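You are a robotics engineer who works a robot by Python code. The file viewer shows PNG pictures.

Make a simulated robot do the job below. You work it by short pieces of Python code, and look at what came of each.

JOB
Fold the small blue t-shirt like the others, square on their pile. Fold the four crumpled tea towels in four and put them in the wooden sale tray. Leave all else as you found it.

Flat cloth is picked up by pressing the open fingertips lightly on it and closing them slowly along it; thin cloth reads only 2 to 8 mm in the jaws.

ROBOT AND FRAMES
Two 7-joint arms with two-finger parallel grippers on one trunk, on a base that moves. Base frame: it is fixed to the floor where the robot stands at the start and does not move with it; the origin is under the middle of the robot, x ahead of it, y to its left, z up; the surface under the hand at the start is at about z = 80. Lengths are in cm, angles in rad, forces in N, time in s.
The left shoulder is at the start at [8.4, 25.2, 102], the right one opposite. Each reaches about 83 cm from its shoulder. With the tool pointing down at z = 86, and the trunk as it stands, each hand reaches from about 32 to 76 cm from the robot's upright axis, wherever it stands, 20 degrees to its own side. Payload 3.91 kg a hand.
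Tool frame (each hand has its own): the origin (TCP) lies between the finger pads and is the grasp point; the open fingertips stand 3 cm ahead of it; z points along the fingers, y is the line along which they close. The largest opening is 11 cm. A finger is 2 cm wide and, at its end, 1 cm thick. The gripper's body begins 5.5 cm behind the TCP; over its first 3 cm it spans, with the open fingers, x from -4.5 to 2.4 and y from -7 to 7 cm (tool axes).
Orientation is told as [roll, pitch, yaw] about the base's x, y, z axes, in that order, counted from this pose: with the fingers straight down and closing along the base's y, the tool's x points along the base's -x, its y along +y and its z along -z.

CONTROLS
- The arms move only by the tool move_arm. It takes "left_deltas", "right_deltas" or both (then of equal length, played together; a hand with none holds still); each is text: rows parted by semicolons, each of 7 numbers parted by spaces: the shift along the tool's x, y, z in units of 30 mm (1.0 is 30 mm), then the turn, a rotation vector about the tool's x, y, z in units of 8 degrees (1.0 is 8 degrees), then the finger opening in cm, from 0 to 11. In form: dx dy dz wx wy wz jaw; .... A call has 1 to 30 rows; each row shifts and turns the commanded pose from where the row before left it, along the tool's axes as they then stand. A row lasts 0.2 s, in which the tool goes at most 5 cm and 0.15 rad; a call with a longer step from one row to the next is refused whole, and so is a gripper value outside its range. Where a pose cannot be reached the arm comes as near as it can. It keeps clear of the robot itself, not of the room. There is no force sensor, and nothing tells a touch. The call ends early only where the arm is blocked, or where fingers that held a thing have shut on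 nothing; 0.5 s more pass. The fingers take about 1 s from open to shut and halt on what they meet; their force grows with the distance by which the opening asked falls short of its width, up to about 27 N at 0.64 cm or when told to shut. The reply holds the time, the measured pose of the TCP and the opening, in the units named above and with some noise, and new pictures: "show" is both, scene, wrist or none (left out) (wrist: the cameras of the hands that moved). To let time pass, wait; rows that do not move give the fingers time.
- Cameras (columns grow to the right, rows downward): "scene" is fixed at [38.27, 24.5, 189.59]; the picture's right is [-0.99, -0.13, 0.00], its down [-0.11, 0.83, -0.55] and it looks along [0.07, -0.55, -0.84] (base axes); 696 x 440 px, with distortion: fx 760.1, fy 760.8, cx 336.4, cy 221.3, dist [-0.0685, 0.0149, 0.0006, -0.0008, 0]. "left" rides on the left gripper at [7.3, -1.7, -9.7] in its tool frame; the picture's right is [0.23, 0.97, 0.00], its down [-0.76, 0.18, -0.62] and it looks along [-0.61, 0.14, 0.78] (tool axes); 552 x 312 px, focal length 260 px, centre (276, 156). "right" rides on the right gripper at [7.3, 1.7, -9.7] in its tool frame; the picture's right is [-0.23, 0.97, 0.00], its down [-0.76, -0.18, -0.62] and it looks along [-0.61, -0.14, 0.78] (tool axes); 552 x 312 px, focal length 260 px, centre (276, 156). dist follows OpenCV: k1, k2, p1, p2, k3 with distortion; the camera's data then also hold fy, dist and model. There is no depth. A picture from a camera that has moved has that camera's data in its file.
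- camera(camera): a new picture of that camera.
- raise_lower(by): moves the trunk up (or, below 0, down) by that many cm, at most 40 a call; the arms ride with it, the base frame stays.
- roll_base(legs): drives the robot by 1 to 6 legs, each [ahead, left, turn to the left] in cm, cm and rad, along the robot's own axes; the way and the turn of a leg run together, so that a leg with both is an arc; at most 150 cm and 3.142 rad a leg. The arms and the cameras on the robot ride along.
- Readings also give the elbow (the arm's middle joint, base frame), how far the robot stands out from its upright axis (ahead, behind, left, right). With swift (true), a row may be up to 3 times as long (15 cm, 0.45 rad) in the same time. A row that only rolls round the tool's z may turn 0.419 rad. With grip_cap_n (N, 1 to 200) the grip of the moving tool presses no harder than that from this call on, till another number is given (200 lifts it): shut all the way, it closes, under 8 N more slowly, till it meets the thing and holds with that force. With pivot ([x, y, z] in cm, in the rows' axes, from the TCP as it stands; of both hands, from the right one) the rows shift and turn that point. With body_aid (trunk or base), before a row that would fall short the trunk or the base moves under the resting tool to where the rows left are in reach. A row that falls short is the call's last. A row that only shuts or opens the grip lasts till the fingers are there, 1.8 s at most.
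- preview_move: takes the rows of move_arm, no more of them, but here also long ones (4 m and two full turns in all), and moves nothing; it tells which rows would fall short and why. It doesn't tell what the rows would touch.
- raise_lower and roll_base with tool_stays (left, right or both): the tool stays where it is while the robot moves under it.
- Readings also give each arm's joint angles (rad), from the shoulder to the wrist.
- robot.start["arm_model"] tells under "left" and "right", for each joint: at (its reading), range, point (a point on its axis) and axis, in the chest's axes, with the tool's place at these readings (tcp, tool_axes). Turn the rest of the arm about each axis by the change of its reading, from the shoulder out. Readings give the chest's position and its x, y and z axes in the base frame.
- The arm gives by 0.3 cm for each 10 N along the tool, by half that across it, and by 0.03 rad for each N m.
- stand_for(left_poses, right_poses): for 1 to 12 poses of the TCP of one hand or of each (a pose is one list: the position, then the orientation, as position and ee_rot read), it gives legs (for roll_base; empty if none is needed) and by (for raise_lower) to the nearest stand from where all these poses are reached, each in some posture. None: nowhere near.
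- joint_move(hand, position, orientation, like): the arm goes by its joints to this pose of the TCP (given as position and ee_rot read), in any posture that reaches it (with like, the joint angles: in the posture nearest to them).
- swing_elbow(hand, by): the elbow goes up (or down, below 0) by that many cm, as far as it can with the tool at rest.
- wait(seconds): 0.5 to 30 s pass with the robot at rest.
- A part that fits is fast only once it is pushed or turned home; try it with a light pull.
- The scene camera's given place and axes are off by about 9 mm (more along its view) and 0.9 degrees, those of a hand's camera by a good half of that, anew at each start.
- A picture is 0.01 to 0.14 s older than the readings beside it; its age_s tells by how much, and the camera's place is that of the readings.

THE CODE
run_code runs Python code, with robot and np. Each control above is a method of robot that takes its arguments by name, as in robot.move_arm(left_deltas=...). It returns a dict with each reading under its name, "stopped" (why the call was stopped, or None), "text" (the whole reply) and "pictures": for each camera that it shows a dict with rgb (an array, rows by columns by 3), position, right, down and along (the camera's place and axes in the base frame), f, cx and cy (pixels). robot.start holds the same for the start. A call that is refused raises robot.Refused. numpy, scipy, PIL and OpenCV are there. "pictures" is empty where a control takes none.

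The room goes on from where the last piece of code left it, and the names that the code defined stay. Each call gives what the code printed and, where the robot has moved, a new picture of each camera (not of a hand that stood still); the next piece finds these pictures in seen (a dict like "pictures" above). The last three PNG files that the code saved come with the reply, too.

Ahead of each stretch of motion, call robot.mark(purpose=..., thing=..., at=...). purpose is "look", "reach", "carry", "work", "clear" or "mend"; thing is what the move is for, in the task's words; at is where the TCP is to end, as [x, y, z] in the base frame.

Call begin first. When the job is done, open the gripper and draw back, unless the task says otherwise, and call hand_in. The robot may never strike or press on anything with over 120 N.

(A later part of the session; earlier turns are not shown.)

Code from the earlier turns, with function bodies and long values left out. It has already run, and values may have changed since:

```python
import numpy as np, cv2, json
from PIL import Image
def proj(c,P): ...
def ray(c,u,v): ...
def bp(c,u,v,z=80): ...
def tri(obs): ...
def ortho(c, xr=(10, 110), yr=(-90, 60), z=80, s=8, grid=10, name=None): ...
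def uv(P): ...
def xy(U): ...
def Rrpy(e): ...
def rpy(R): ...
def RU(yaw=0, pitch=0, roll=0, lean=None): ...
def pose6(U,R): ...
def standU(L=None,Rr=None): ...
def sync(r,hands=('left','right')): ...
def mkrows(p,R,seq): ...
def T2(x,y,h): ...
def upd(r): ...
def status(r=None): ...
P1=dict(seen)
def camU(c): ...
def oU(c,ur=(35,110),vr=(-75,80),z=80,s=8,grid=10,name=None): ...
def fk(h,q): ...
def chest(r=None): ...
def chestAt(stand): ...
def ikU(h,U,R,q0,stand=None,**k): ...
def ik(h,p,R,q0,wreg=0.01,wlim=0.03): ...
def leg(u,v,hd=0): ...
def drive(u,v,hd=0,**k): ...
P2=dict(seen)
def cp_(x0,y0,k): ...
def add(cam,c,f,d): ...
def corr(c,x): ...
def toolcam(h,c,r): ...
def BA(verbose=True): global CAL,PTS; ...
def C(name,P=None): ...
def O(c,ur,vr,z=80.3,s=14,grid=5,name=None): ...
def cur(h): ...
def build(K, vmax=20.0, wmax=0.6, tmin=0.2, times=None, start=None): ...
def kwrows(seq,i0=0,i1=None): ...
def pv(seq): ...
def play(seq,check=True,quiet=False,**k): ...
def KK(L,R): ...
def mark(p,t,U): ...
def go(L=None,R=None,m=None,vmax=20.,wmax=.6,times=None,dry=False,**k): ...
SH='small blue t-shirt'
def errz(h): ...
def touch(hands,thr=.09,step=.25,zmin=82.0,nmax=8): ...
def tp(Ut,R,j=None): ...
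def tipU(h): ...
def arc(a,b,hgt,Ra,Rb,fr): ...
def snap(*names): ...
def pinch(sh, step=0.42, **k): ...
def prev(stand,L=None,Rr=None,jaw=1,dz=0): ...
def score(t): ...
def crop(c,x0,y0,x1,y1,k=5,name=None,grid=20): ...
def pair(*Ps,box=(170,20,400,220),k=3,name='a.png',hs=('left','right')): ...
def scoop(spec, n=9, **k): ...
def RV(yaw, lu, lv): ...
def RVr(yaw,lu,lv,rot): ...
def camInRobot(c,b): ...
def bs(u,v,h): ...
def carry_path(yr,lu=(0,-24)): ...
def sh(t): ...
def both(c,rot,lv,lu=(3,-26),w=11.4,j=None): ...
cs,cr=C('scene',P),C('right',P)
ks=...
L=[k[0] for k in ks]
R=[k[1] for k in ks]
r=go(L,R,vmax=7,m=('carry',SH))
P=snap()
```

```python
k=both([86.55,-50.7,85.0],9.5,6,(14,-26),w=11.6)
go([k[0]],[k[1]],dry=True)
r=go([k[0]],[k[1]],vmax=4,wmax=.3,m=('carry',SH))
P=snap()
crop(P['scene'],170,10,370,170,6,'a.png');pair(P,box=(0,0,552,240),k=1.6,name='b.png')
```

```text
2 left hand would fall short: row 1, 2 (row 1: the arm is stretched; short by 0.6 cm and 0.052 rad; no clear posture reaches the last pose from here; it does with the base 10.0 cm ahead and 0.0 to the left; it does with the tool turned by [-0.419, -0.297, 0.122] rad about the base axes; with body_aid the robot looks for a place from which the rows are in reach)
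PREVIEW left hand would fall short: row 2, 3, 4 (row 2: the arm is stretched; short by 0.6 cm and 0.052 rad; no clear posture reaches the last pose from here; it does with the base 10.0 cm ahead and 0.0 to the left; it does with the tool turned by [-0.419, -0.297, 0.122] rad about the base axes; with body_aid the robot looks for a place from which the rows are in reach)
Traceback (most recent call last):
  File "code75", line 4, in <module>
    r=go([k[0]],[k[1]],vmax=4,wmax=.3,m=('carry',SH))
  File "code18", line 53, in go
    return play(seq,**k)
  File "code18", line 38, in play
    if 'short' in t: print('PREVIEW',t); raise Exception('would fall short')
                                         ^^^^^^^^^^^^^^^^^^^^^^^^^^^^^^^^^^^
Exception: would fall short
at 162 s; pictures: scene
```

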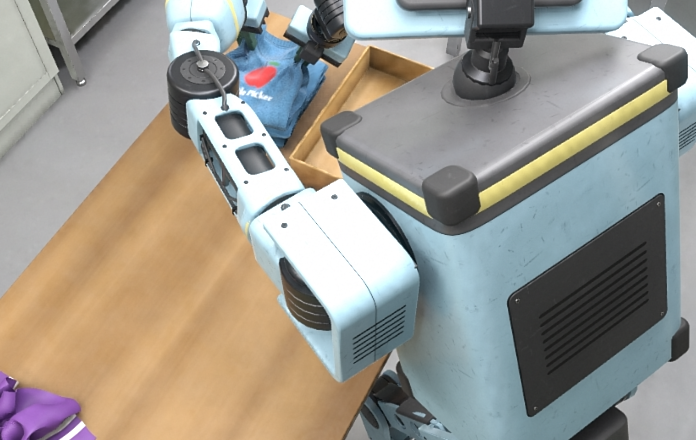

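```python
k2=both([86.55,-50.7,85.0],9.5,6,(14,-26),w=15)
print(prev((31,-20,-35),[k[0],k2[0]],[k[1],k2[1]]))
mark('carry',SH,cur('left')[0]);drive(31,-20,-35,tool_stays='both')
r=go([k[0]],[k[1]],vmax=4,wmax=.3,m=('carry',SH))
P=snap()
crop(P['scene'],170,10,370,170,6,'a.png');pair(P,box=(0,0,552,240),k=1.6,name='b.png')
```

```text
left hand would fall short: row 2 (row 2: the arm is stretched; short by 1.6 cm and 0.0 rad; the last pose is in reach with the trunk moved by -5.0 cm)
t 164.3 stopped None base [ 31.2 -19.8] -35.0 chest [24.3, -33.28, 114.56] bow 26.8
  left [ 92.22 -47.87  90.1 ] ypr [-79.5 -14.   -3.1] open 0.9 err [0. 0. 0.] 0.0 q [ 2.06  0.34 -1.81  1.05  1.79 -1.14 -0.11] elb [ 82. -15. 114.]
  right [ 79.61 -50.11  90.13] ypr [ 93.4  12.7 -26.5] open 0.62 err [0. 0. 0.] 0.0 q [ 2.07  0.16 -1.82  1.55  1.1  -1.14 -0.75] elb [ 47. -65. 114.]
rows 4
t 165.9 stopped None base [ 31.2 -19.8] -35.0 chest [24.28, -33.21, 114.63] bow 26.7
  left [ 92.97 -49.25  88.24] ypr [-79.1  -6.2 -14. ] open 0.9 err [0.04 0.07 0.35] 0.4 q [ 1.94 -0.07 -1.74  0.15  1.98 -1.49 -0.59] elb [ 74. -26. 110.]
  right [ 79.43 -51.5   88.03] ypr [ 96.6   5.2 -26.2] open 0.62 err [-0.06  0.07  0.05] 0.3 q [ 2.    0.24 -1.79  1.51  1.19 -1.02 -0.9 ] elb [ 46. -67. 112.]
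at 166 s; pictures: scene, right, left, a.png, b.png
```

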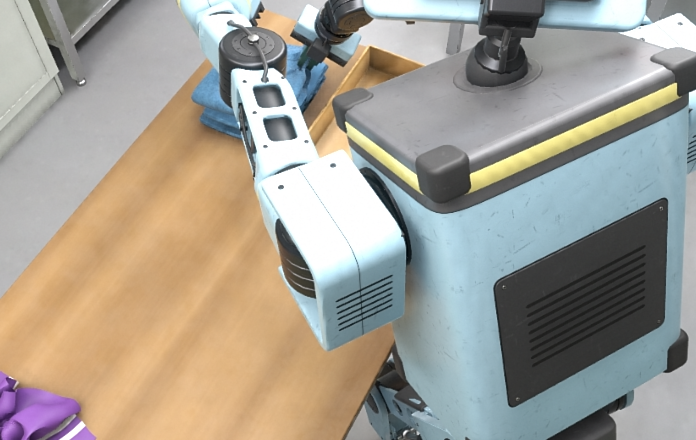

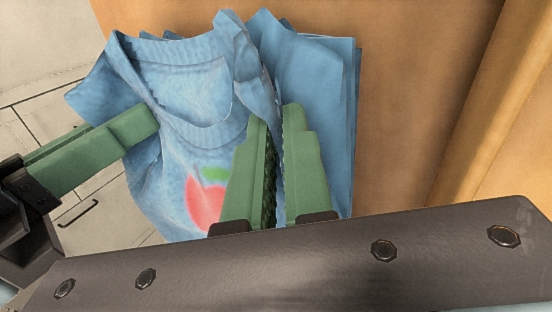

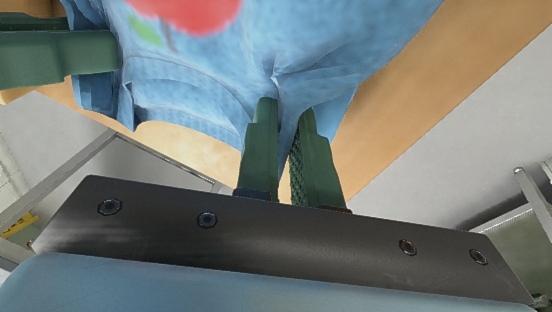

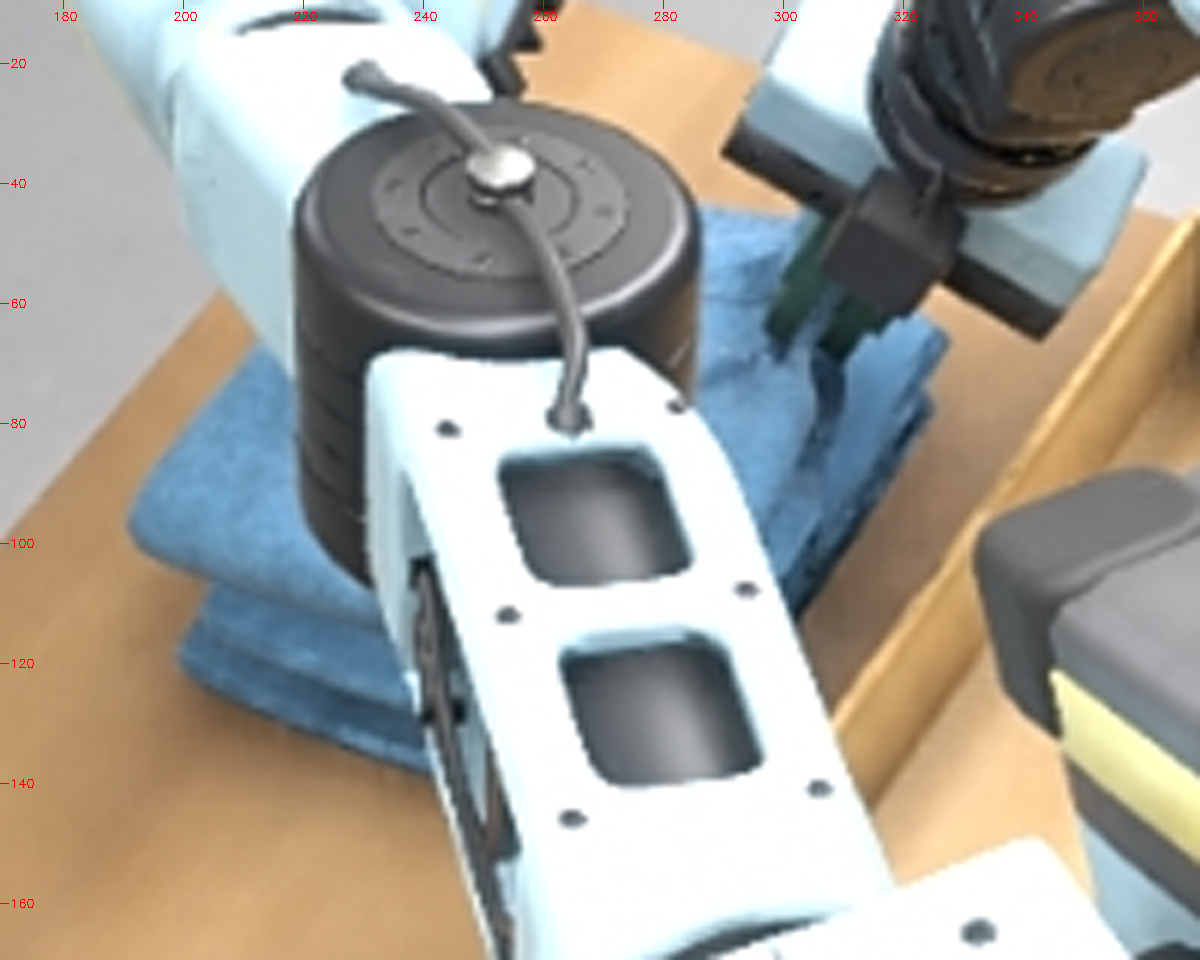

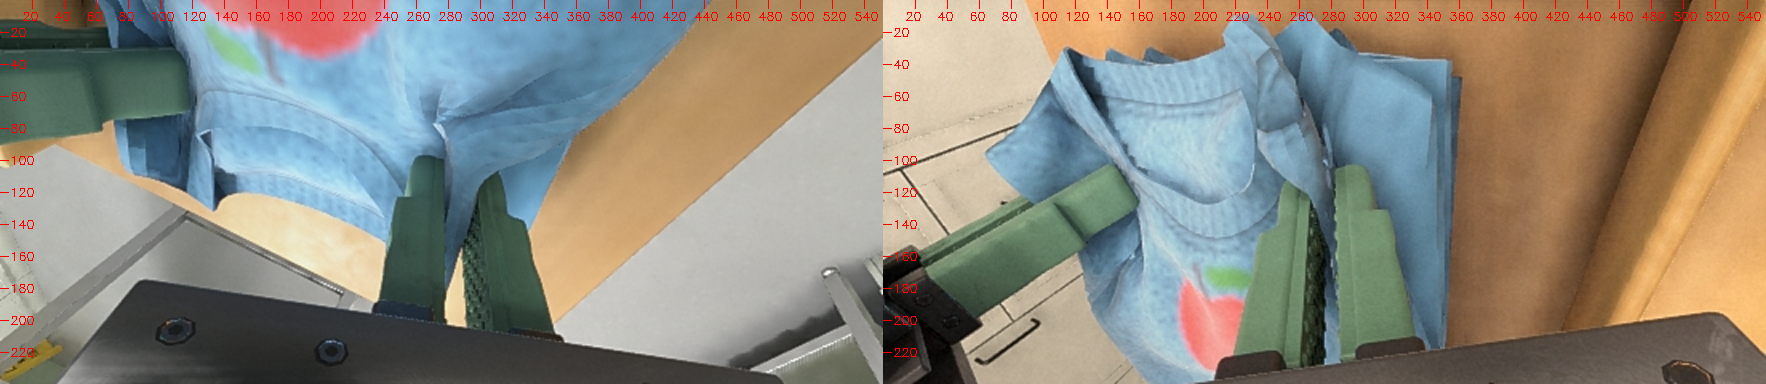

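```python
cs=C('scene',P)
for n,p,zs in(('mine far',(191,97),(85,86,87)),('mine near',(287,129),(85,86)),('pile far',(203.5,112),(83.5,84.5)),('pile near',(290.5,136),(83.5,84.5)),('low far',(199,119),(81,82)),('low near',(283,147),(81,))):
    print(n,[bp(cs,*p,z).round(1) for z in zs])
cl2=C('left',P2);cr2=C('right',P2);cs1=C('scene',P1)
print(tri([(cs1,290.5,136),(cl2,116,46)]),tri([(cs1,203.5,112),(cr2,419,188)]),tri([(cs1,238,43),(cr2,312,214),(cl2,32,146)]))
```

```text
mine far [array([ 95.5, -34.3,  85. ]), array([ 94.8, -33.6,  86. ]), array([ 94.2, -32.9,  87. ])]
mine near [array([ 76. , -35.8,  85. ]), array([ 75.5, -35.1,  86. ])]
pile far [array([ 92.3, -33.3,  83.5]), array([ 91.7, -32.6,  84.5])]
pile near [array([ 75.3, -35.7,  83.5]), array([ 74.9, -35. ,  84.5])]
low far [array([ 93.7, -33.1,  81. ]), array([ 93.1, -32.5,  82. ])]
low near [array([ 76.4, -34.5,  81. ])]
(array([ 75.08622812, -35.09605932,  84.34727852]), [0.13864556954121993, 0.1386455695412064]) (array([ 92.40180048, -33.32731219,  83.53235526]), [0.08455388622112467, 0.08455388622113297]) (array([ 96.59141991, -52.30631557,  82.50904585]), [0.20876858106683688, 0.1285552562430452, 0.22022239613866343])
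at 166 s; pictures: none, as the robot has not moved
```

```python
ks=[both([86.1,-46,92],9.5,14,(8,-26)),both([85.3,-40.5,98.5],10.5,14),both([84.3,-37.6,101.2],11.5,14),both([84.1,-38.3,99.6],11.5,18),both([84.6,-41.2,97],11.5,20),both([85.7,-46,92],10.5,18),both([86.5,-49.6,87.4],9.5,12,(8,-26)),both([86.7,-50.6,85.1],9.5,7,(12,-26),w=11.6)]
L=[k[0] for k in ks];R=[k[1] for k in ks]
go(L,R,vmax=8,dry=True)
r=go(L,R,vmax=[10,10,7,5,7,7,7,5],m=('carry',SH))
P=snap()
crop(P['scene'],170,10,370,170,6,'a.png');pair(P,box=(0,0,552,240),k=1.6,name='b.png')
```

```text
27 every row is in reach
rows 29
t 172.5 stopped None base [ 31.2 -19.8] -35.0 chest [24.26, -33.23, 114.53] bow 26.8
  left [ 92.93 -49.11  88.26] ypr [-79.1  -7.3 -12. ] open 0.87 err [-0.04  0.07  0.25] 0.5 q [ 1.95  0.1  -1.67  0.52  1.86 -1.4  -0.41] elb [ 78. -22. 110.]
  right [ 79.56 -51.45  88.18] ypr [ 96.3   6.1 -26.3] open 0.62 err [-0.07 -0.04  0.1 ] 0.3 q [ 2.02  0.23 -1.8   1.51  1.18 -1.02 -0.88] elb [ 46. -67. 112.]
at 172 s; pictures: scene, a.png, b.png
```

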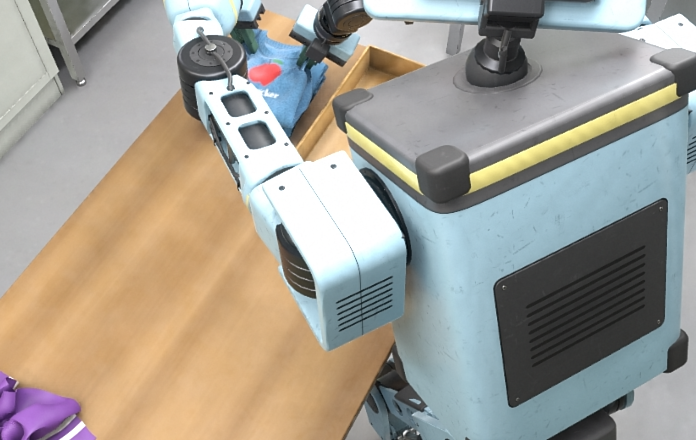

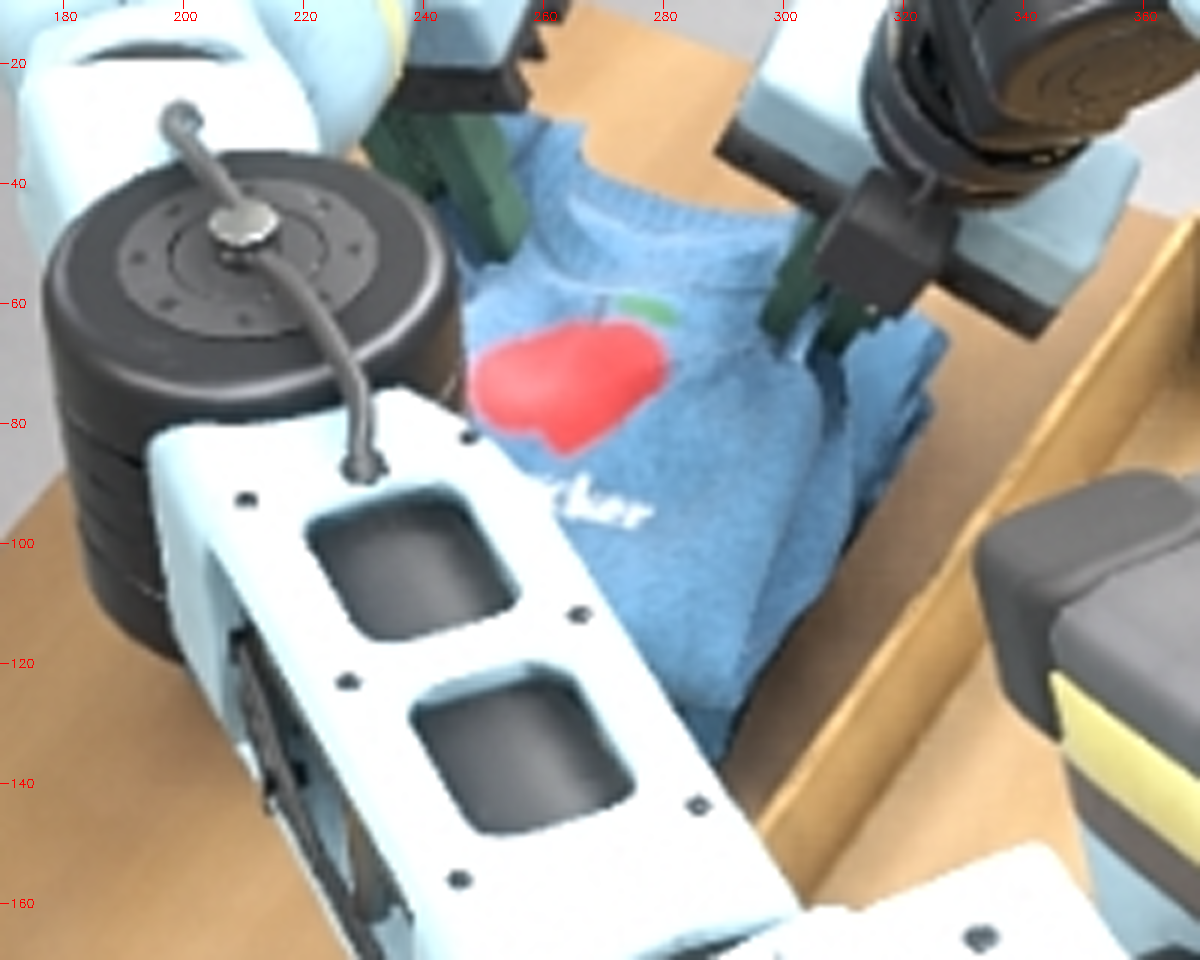

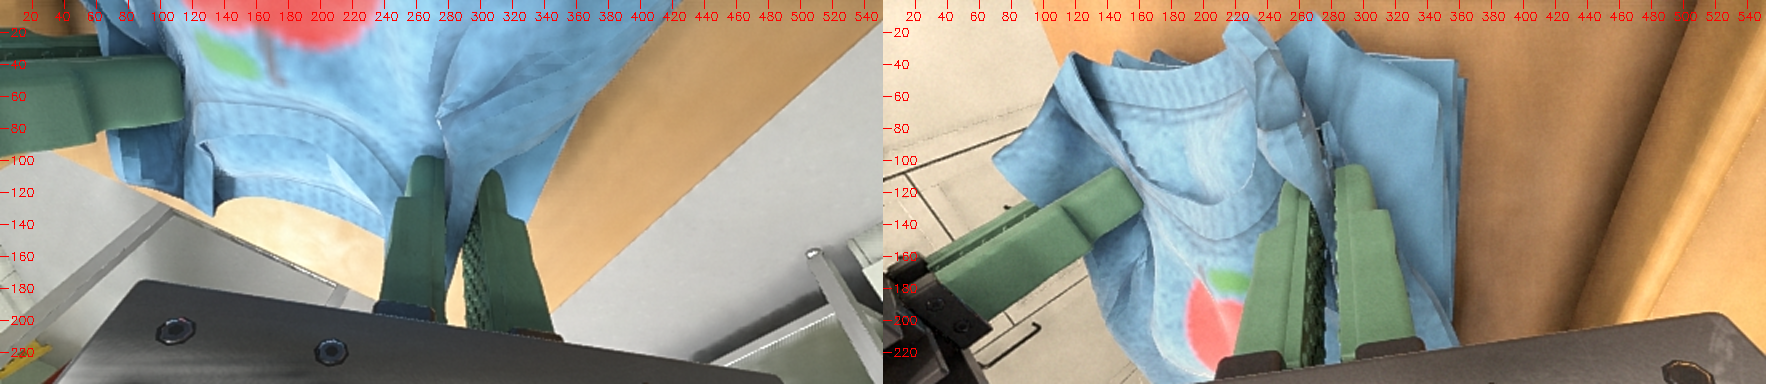

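```python
ks=[both([86.7,-50.6,85.4],9.5,7,(11,-25),w=12.4,j=1.8),both([86.7,-50.6,85.8],9.5,7,(9,-24),w=13.6,j=3.2),both([86.7,-50.6,86.4],9.5,7,(7,-22),w=14.8,j=4.4),both([86.7,-50.6,88],9.5,7,(5,-20),w=15.6,j=4.6),both([86.7,-50.2,91],9.5,7,(3,-18),w=16,j=4.6)]
L=[k[0] for k in ks];R=[k[1] for k in ks]
r=go(L,R,times=[.4,.4,.4,.4,.5],m=('clear',SH))
r=go([([88,-35,97],RU(-70)),([80,-14,99],RU(-50),6)],[([76,-50,98],RU(75,0,-10)),([70,-48,101],RU(45),6)],wmax=.7,m=('clear',SH))
P=snap()
crop(P['scene'],170,10,370,170,6,'a.png');
```

```text
rows 11
t 175.2 stopped None base [ 31.2 -19.8] -35.0 chest [24.28, -33.28, 114.61] bow 26.8
  left [ 94.64 -48.49  94.04] ypr [-80.2  -7.   -2.9] open 4.62 err [-0.04  0.01  0.07] 0.1 q [ 2.08  0.18 -1.75  0.7   1.82 -1.39 -0.29] elb [ 79. -20. 115.]
  right [ 77.83 -51.32  94.08] ypr [ 97.4   6.4 -18. ] open 4.48 err [-0.02 -0.01 -0.05] 0.3 q [ 2.13  0.22 -1.75  1.52  1.4  -1.22 -0.98] elb [ 46. -67. 116.]
rows 10
t 177.8 stopped None base [ 31.2 -19.8] -35.0 chest [24.31, -33.34, 114.44] bow 26.9
  left [ 80.02 -13.96  98.99] ypr [-50.1  -0.1   0.2] open 6.1 err [ 0.02  0.04 -0.01] 0.2 q [ 2.48  1.32 -1.9   2.3   1.72 -1.57  0.7 ] elb [ 77.  17. 117.]
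  right [ 70.06 -48.08 101.  ] ypr [44.8 -0.1  0.2] open 5.99 err [ 0.06 -0.08  0.  ] 0.3 q [ 2.26  0.23 -1.65  1.59  1.78 -1.54 -0.04] elb [ 45. -67. 120.]
at 178 s; pictures: scene, right, left, a.png
```

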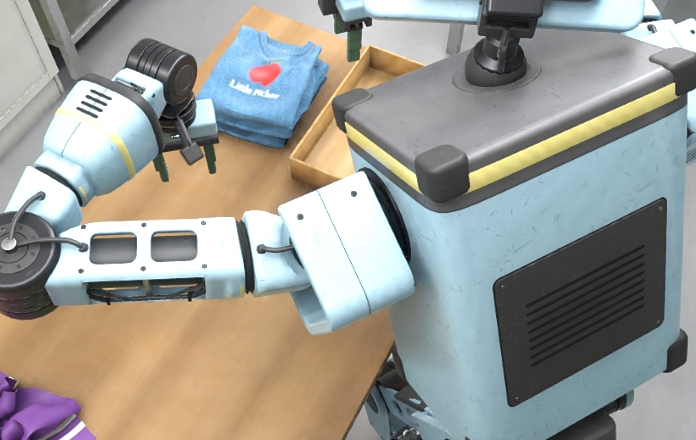

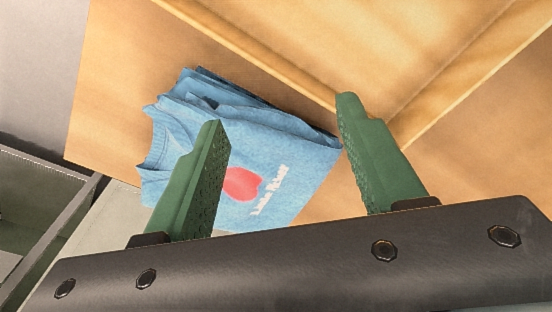

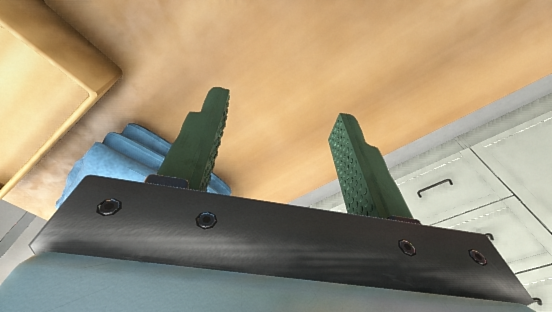

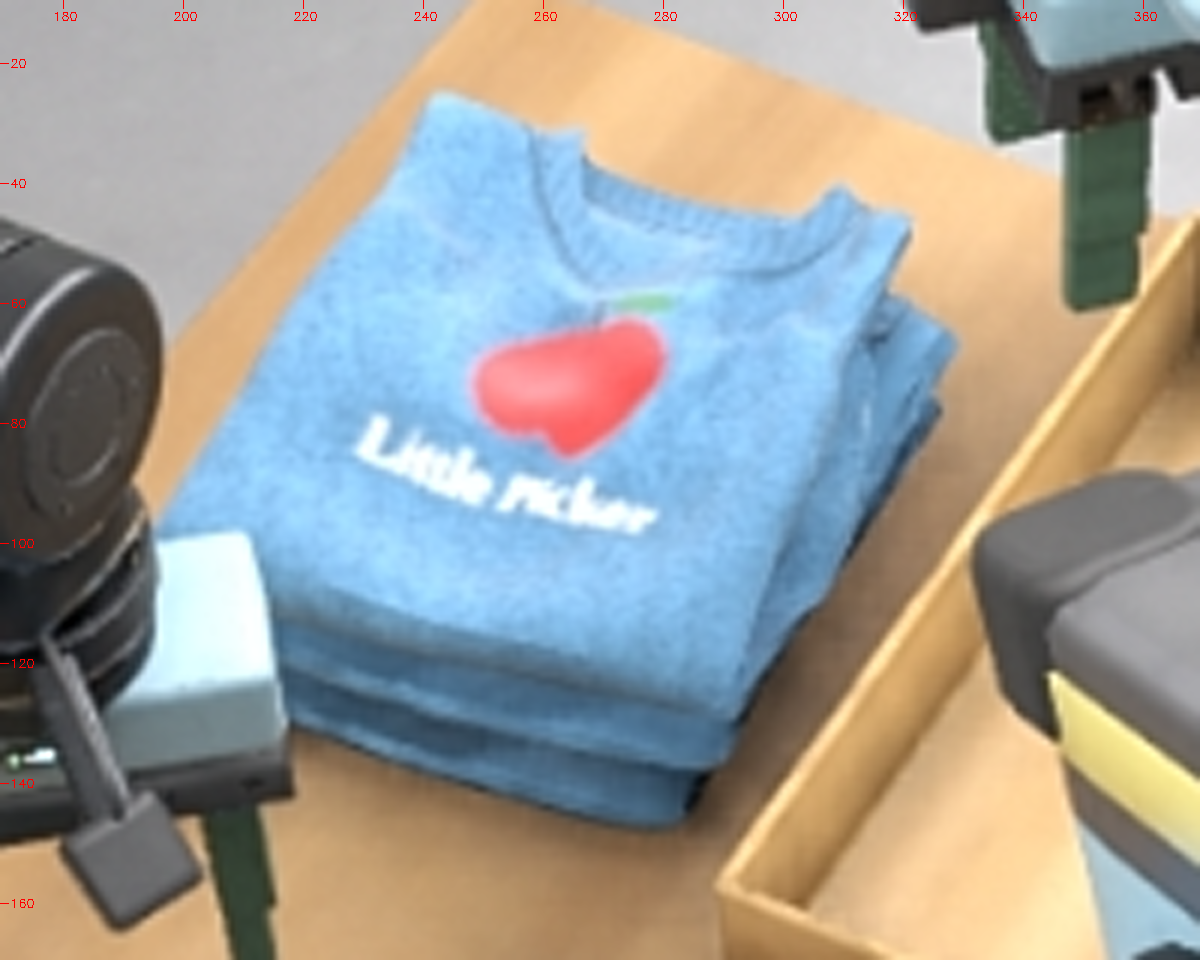

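```python
crop(P['right'],110,40,370,250,5,'a.png')
cs,cr=C('scene',P),C('right',P)
Image.fromarray(np.hstack([O(cs,(70,102),(-62,-26),85.5,16),O(cr,(70,102),(-62,-26),85.5,16),O(C('scene',P1),(70,102),(-62,-26),83.3,16)])).save('b.png')
print('apple',tri([(cs,264,73),(cr,240,185)]),'text r',tri([(cs,278,95),(cr,285,165)]),'text L',tri([(cs,231,82),(cr,253,213)]),'nk near',tri([(cs,309,40),(cr,136,166)]),'sh near',tri([(cs,321,45),(cr,144,109)]))
```

```text
apple (array([ 85.32496681, -43.79947537,  87.32200417]), [0.056919377823943795, 0.05691937782393118]) text r (array([ 80.39192183, -40.61094005,  86.76007475]), [0.14211243869522083, 0.1421124386952224]) text L (array([ 89.88332546, -39.57962146,  86.67522039]), [0.017266724670100528, 0.017266724670087764]) nk near (array([ 81.83545529, -53.60122444,  91.31644489]), [2.0325755801188263, 2.0325755801188126]) sh near (array([ 80.65023576, -56.23709438,  86.59019398]), [0.8246889970341948, 0.8246889970341897])
at 178 s; pictures: a.png, b.png
```

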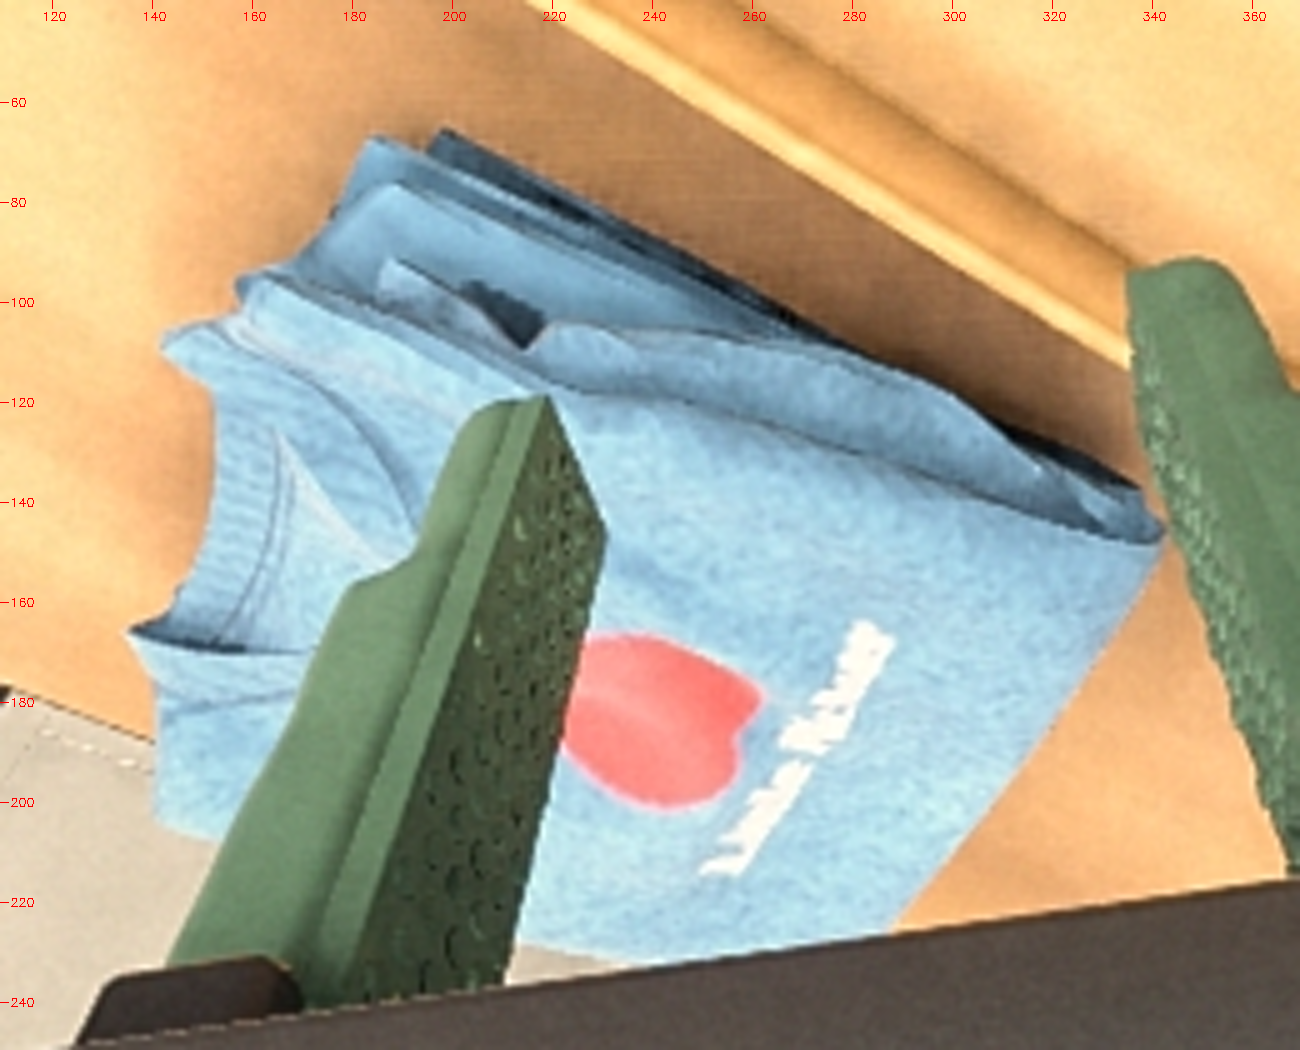

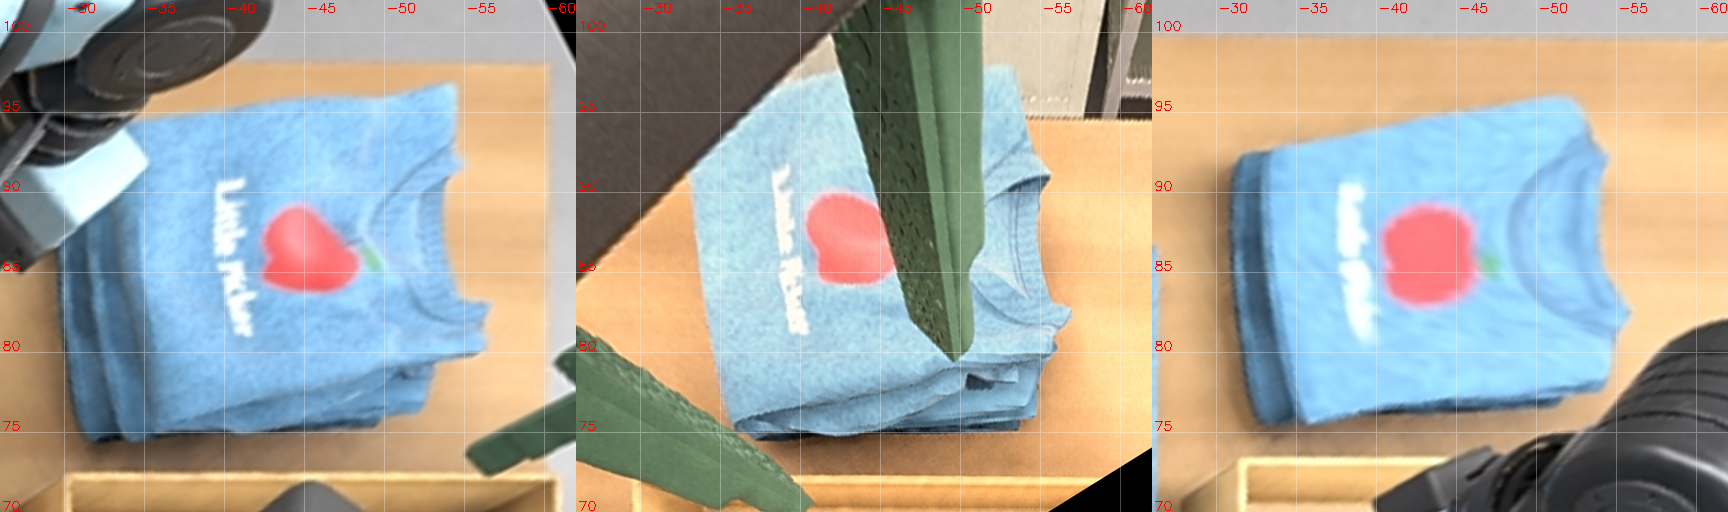

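```python
Rr=RU(10)
r=go(None,[tp([79,-49.5,92],RU(20),3.5),tp([81.9,-49.6,88.3],Rr,3.5),tp([81.9,-49.6,85.5],Rr,3.5)],vmax=[14,8,4],m=('work',SH))
P=snap('right');crop(P['right'],130,0,430,220,4,'b.png')
```

```text
rows 11
t 180.5 stopped None base [ 31.2 -19.8] -35.0 chest [24.25, -33.28, 114.53] bow 26.8
  left [ 80.   -13.93  98.99] ypr [-50.2  -0.1   0.2] open 6.1 err [-0.    0.07 -0.01] 0.3 q [ 2.48  1.31 -1.9   2.3   1.71 -1.57  0.7 ] elb [ 77.  17. 118.]
  right [ 81.9  -49.61  88.75] ypr [10.  -0.2  0. ] open 3.44 err [ 0.   -0.01  0.25] 0.2 q [ 2.02 -0.13 -1.79  0.83  1.7  -1.4   0.17] elb [ 52. -57. 112.]
at 181 s; pictures: scene, right, b.png
```

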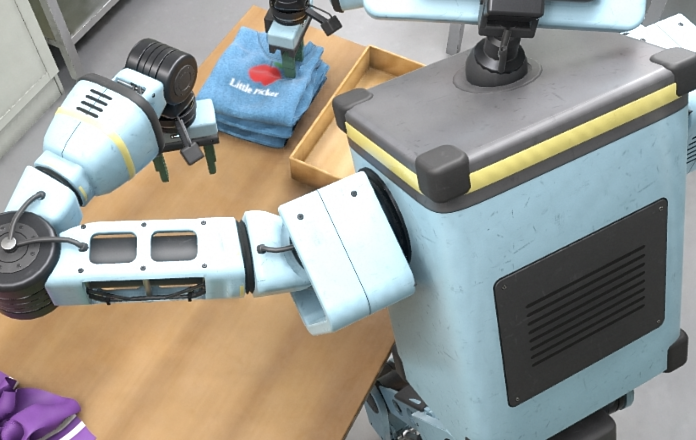

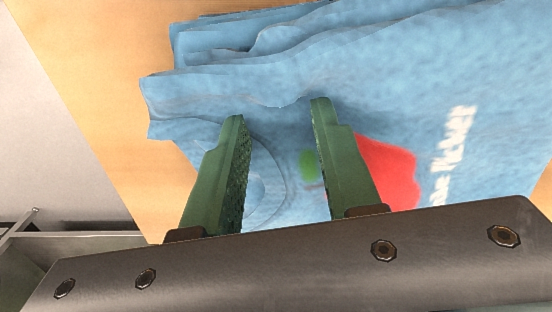

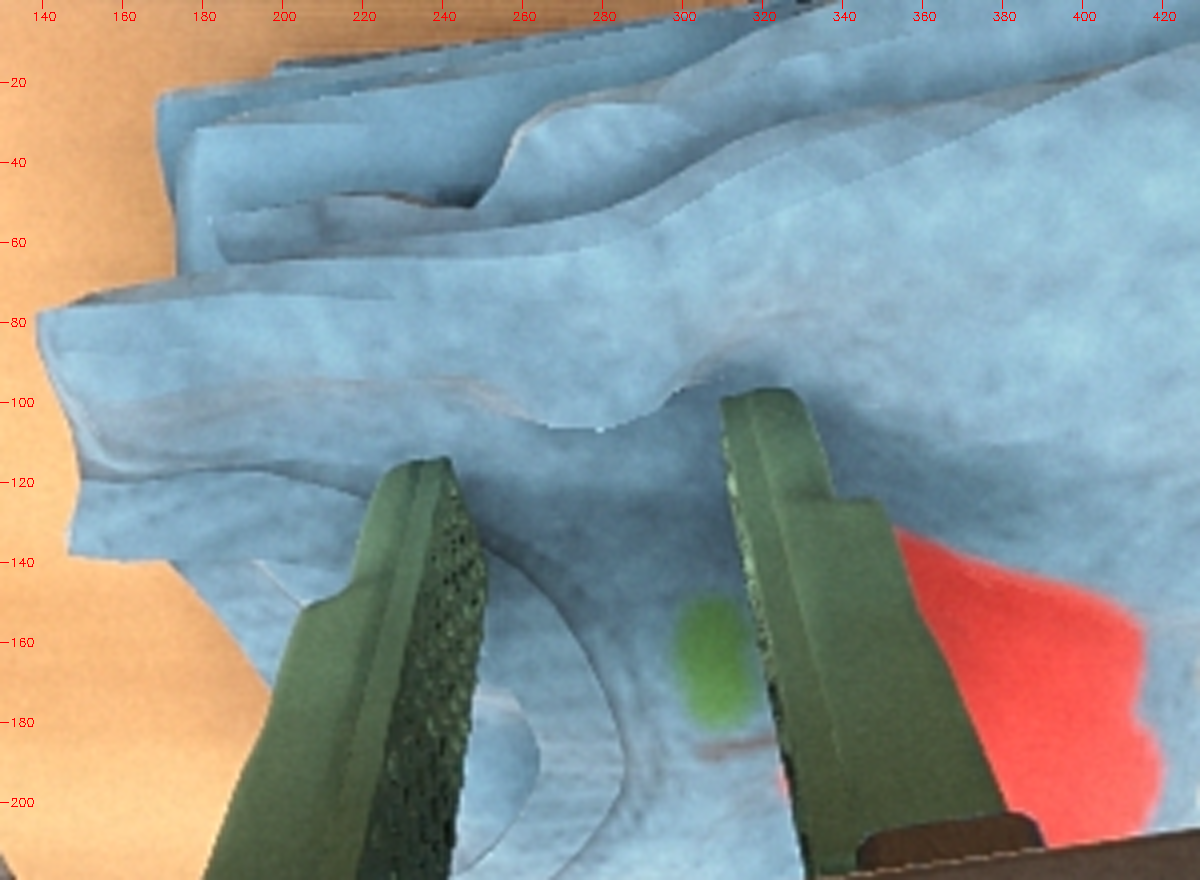

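```python
r=go(None,[tp([81.9,-49.6,85.85],Rr),tp([81,-49.85,85.85],Rr),tp([79.8,-50.2,85.8],Rr),tp([79.6,-50.2,88],Rr),tp([75,-49,94],RU(20)),([70,-46,101],RU(30),6)],times=[.3,.4,.5,.4,.6,.8],m=('work',SH))
P=snap()
cs,cr=C('scene',P),C('right',P)
crop(P['scene'],170,10,370,170,6,'a.png');
Image.fromarray(np.hstack([O(cs,(70,102),(-62,-26),86,16),O(cr,(70,102),(-62,-26),86,16),O(C('scene',P1),(70,102),(-62,-26),83.3,16)])).save('b.png')
```

```text
rows 15
t 183.9 stopped None base [ 31.2 -19.8] -35.0 chest [24.25, -33.27, 114.65] bow 26.7
  left [ 80.02 -13.96  98.99] ypr [-50.2   0.    0.2] open 6.1 err [ 0.02  0.04 -0.01] 0.3 q [ 2.48  1.31 -1.9   2.3   1.71 -1.57  0.7 ] elb [ 77.  17. 118.]
  right [ 69.91 -46.1  100.99] ypr [30.   0.   0.1] open 5.96 err [-0.09 -0.1  -0.01] 0.1 q [ 2.26  0.19 -1.65  1.6   1.78 -1.53  0.26] elb [ 46. -66. 121.]
at 184 s; pictures: scene, right, a.png, b.png
```

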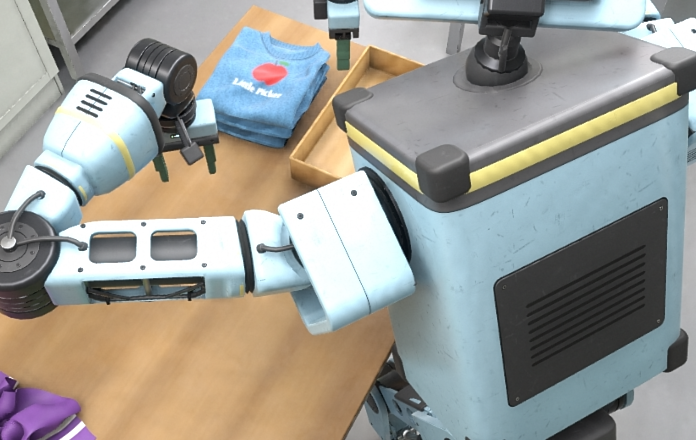

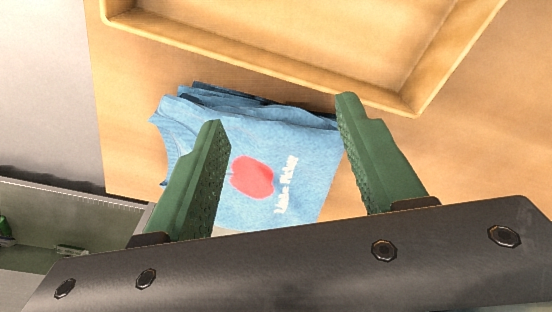

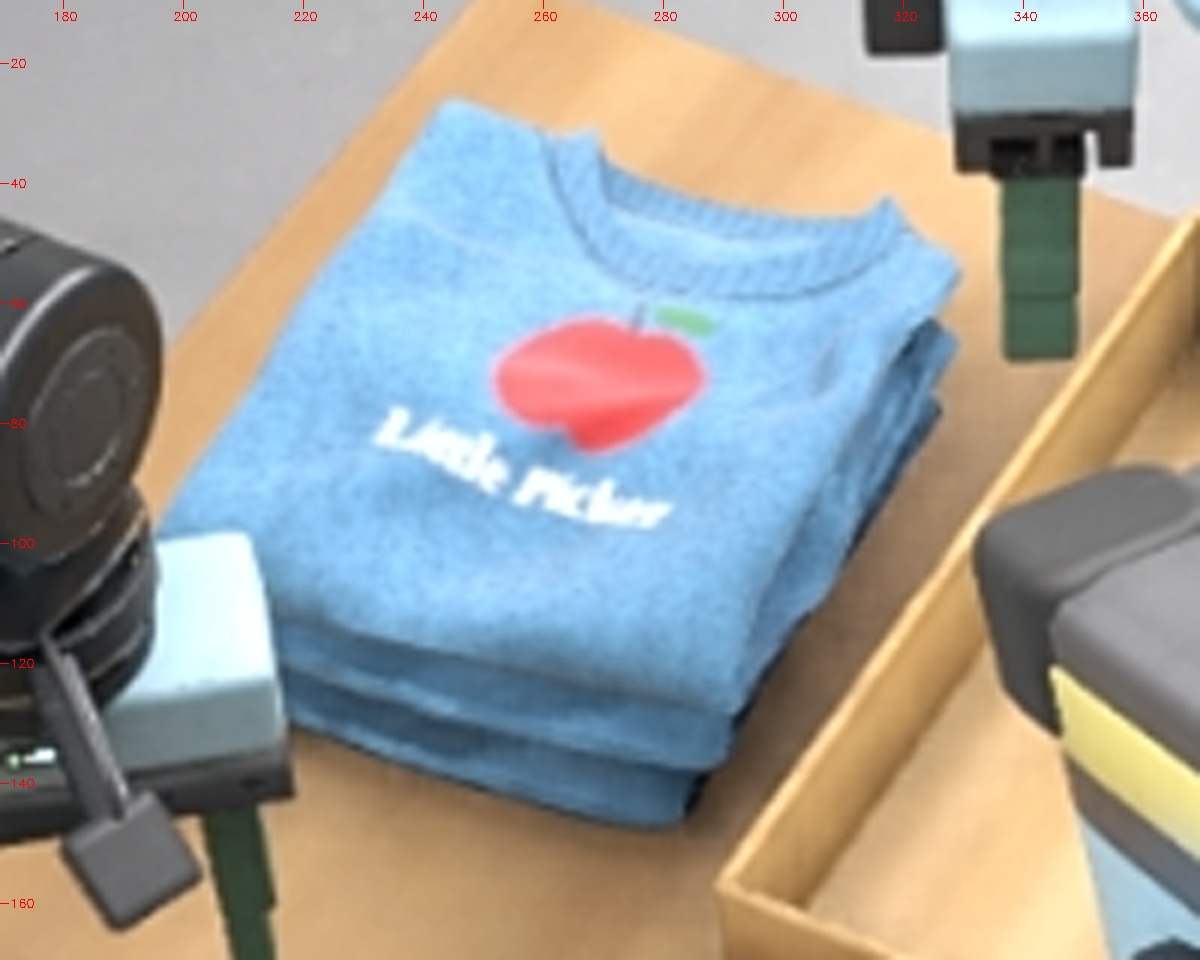

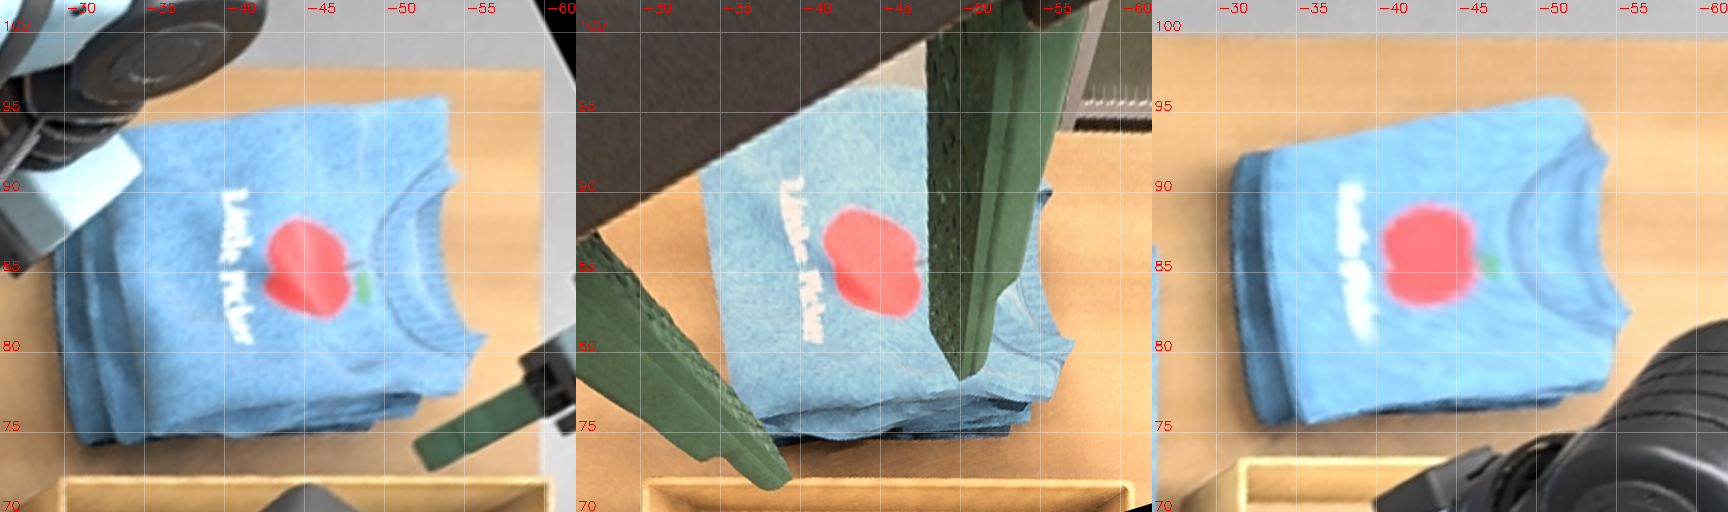

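```python
PS=P
TW='crumpled tea towels'
mark('reach',TW,[57,48,99]);drive(20,15,0)
P=snap()
oU2=lambda c,name,ur=(35,110),vr=(0,85),z=81,s=12:O(c,ur,vr,z,s,10,name)
oU2(C('left',P),'a.png');oU2(C('right',P),'b.png');
```

```text
t 187.5 stopped None base [20.2 15.2] -0.2 chest [28.28, 5.51, 114.66] bow 26.7
  left [57.17 48.04 98.97] ypr [-15.6  -0.1   0.2] open 6.1 err [0. 0. 0.] 0.0 q [ 2.48  1.31 -1.9   2.3   1.71 -1.57  0.7 ] elb [ 37.  72. 118.]
  right [ 67.08  15.89 101.02] ypr [64.5  0.   0.2] open 5.96 err [0. 0. 0.] 0.0 q [ 2.26  0.19 -1.65  1.6   1.79 -1.53  0.26] elb [ 59. -14. 121.]
at 187 s; pictures: scene, right, left, a.png, b.png
```

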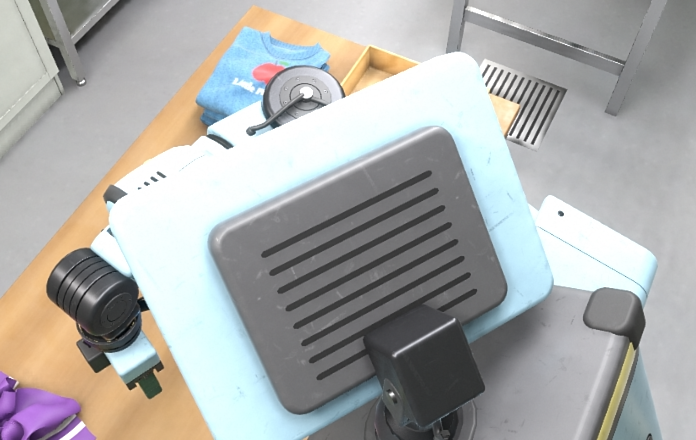

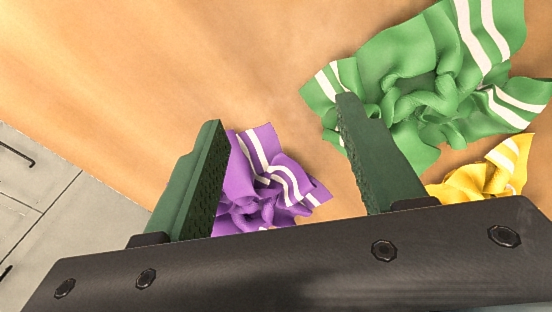

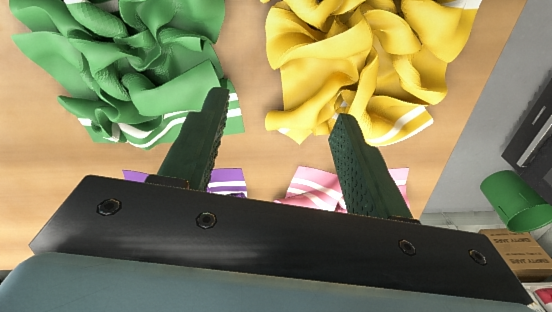

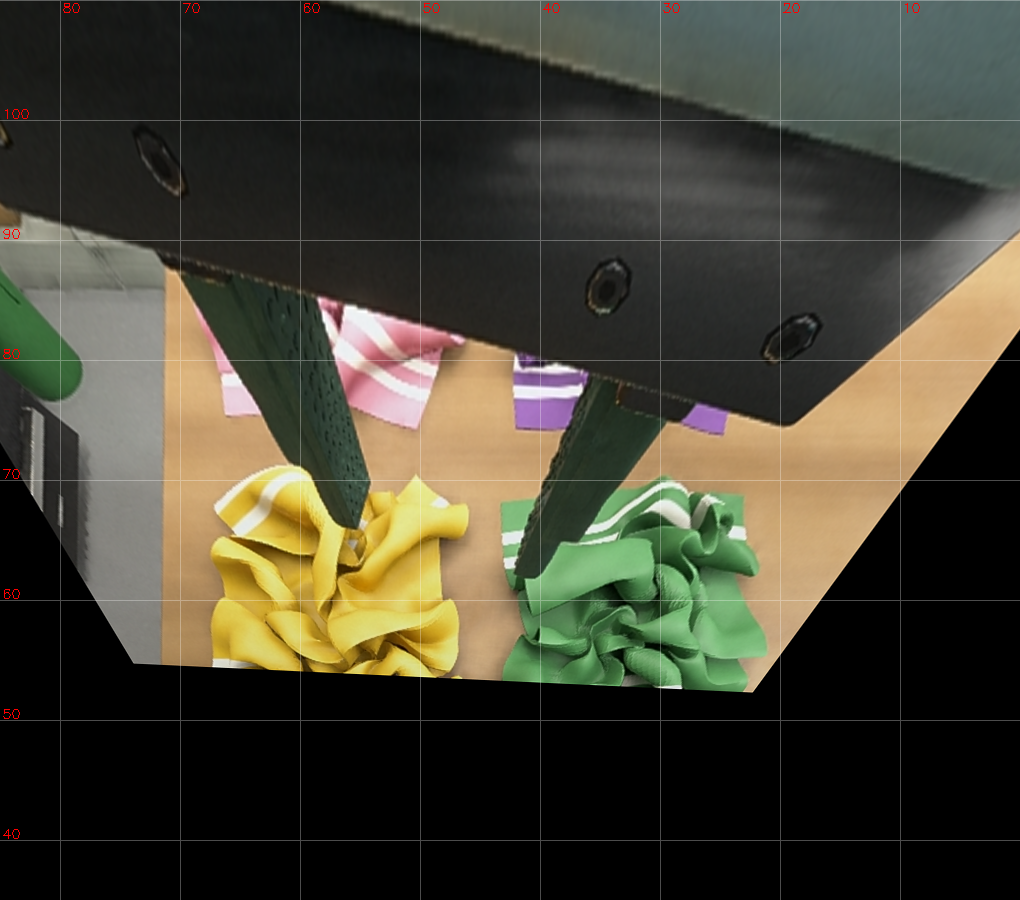

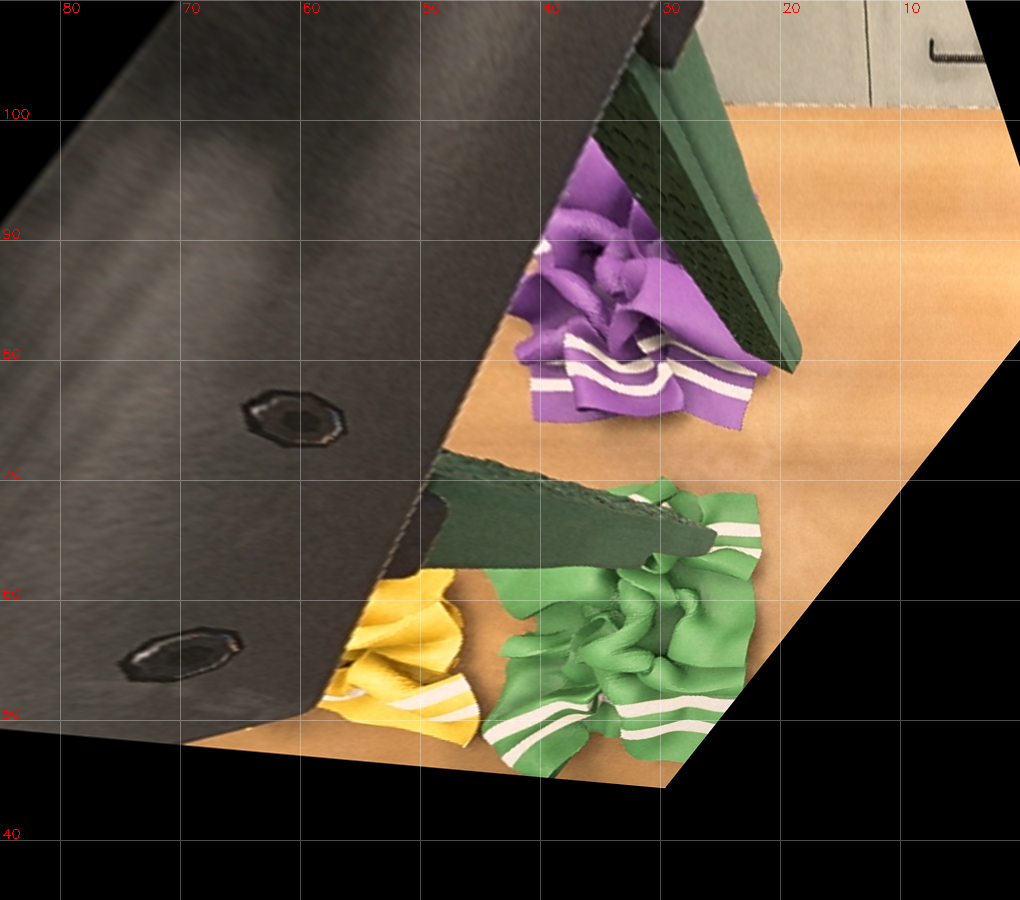

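```python
PA=P
GT='green tea towel'
mark('reach',GT,[51,66,99]);drive(13,33,0)
PB=snap('left','right')
L=[([49,54,101],RU(-5),5),([47,45,99],RU(0),5)];R=[([53,28,101],RU(30),5),([46,24,99],RU(0),5)]
r=go(L,R,m=('reach',GT),wmax=.7)
P=snap()
a=[O(C(n,P),(40,76),(16,52),81,22,grid=2) for n in('left','right')]
Image.fromarray(np.hstack(a)).save('a.png');pair(P,box=(60,0,500,220),k=2,name='b.png');pair(PB,box=(0,0,552,240),k=1.6,name='c.png')
```

```text
t 190.1 stopped None base [13.  33.4] -0.0 chest [28.14, 24.91, 114.64] bow 26.7
  left [49.94 66.45 98.98] ypr [-15.1  -0.1   0.2] open 6.1 err [0. 0. 0.] 0.0 q [ 2.48  1.31 -1.9   2.3   1.71 -1.57  0.7 ] elb [ 30.  90. 118.]
  right [ 60.1   34.37 101.03] ypr [65.   0.   0.2] open 5.96 err [0. 0. 0.] 0.0 q [ 2.26  0.19 -1.65  1.6   1.79 -1.53  0.26] elb [ 52.   5. 121.]
rows 9
t 192.4 stopped None base [12.9 33.4] -0.0 chest [28.14, 24.91, 114.64] bow 26.7
  left [47.   45.   98.98] ypr [-0.1  0.   0.1] open 4.9 err [-0.   -0.   -0.02] 0.2 q [ 2.42  0.61 -1.81  2.32  1.8  -1.35  1.64] elb [ 46.  75. 124.]
  right [45.99 23.97 98.98] ypr [ 0.1 -0.1 -0.2] open 5.18 err [-0.01 -0.03 -0.02] 0.2 q [ 2.38  0.53 -1.75  2.31  1.79 -1.38  1.73] elb [ 48.  -6. 123.]
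at 192 s; pictures: scene, right, left, a.png, b.png, c.png
```

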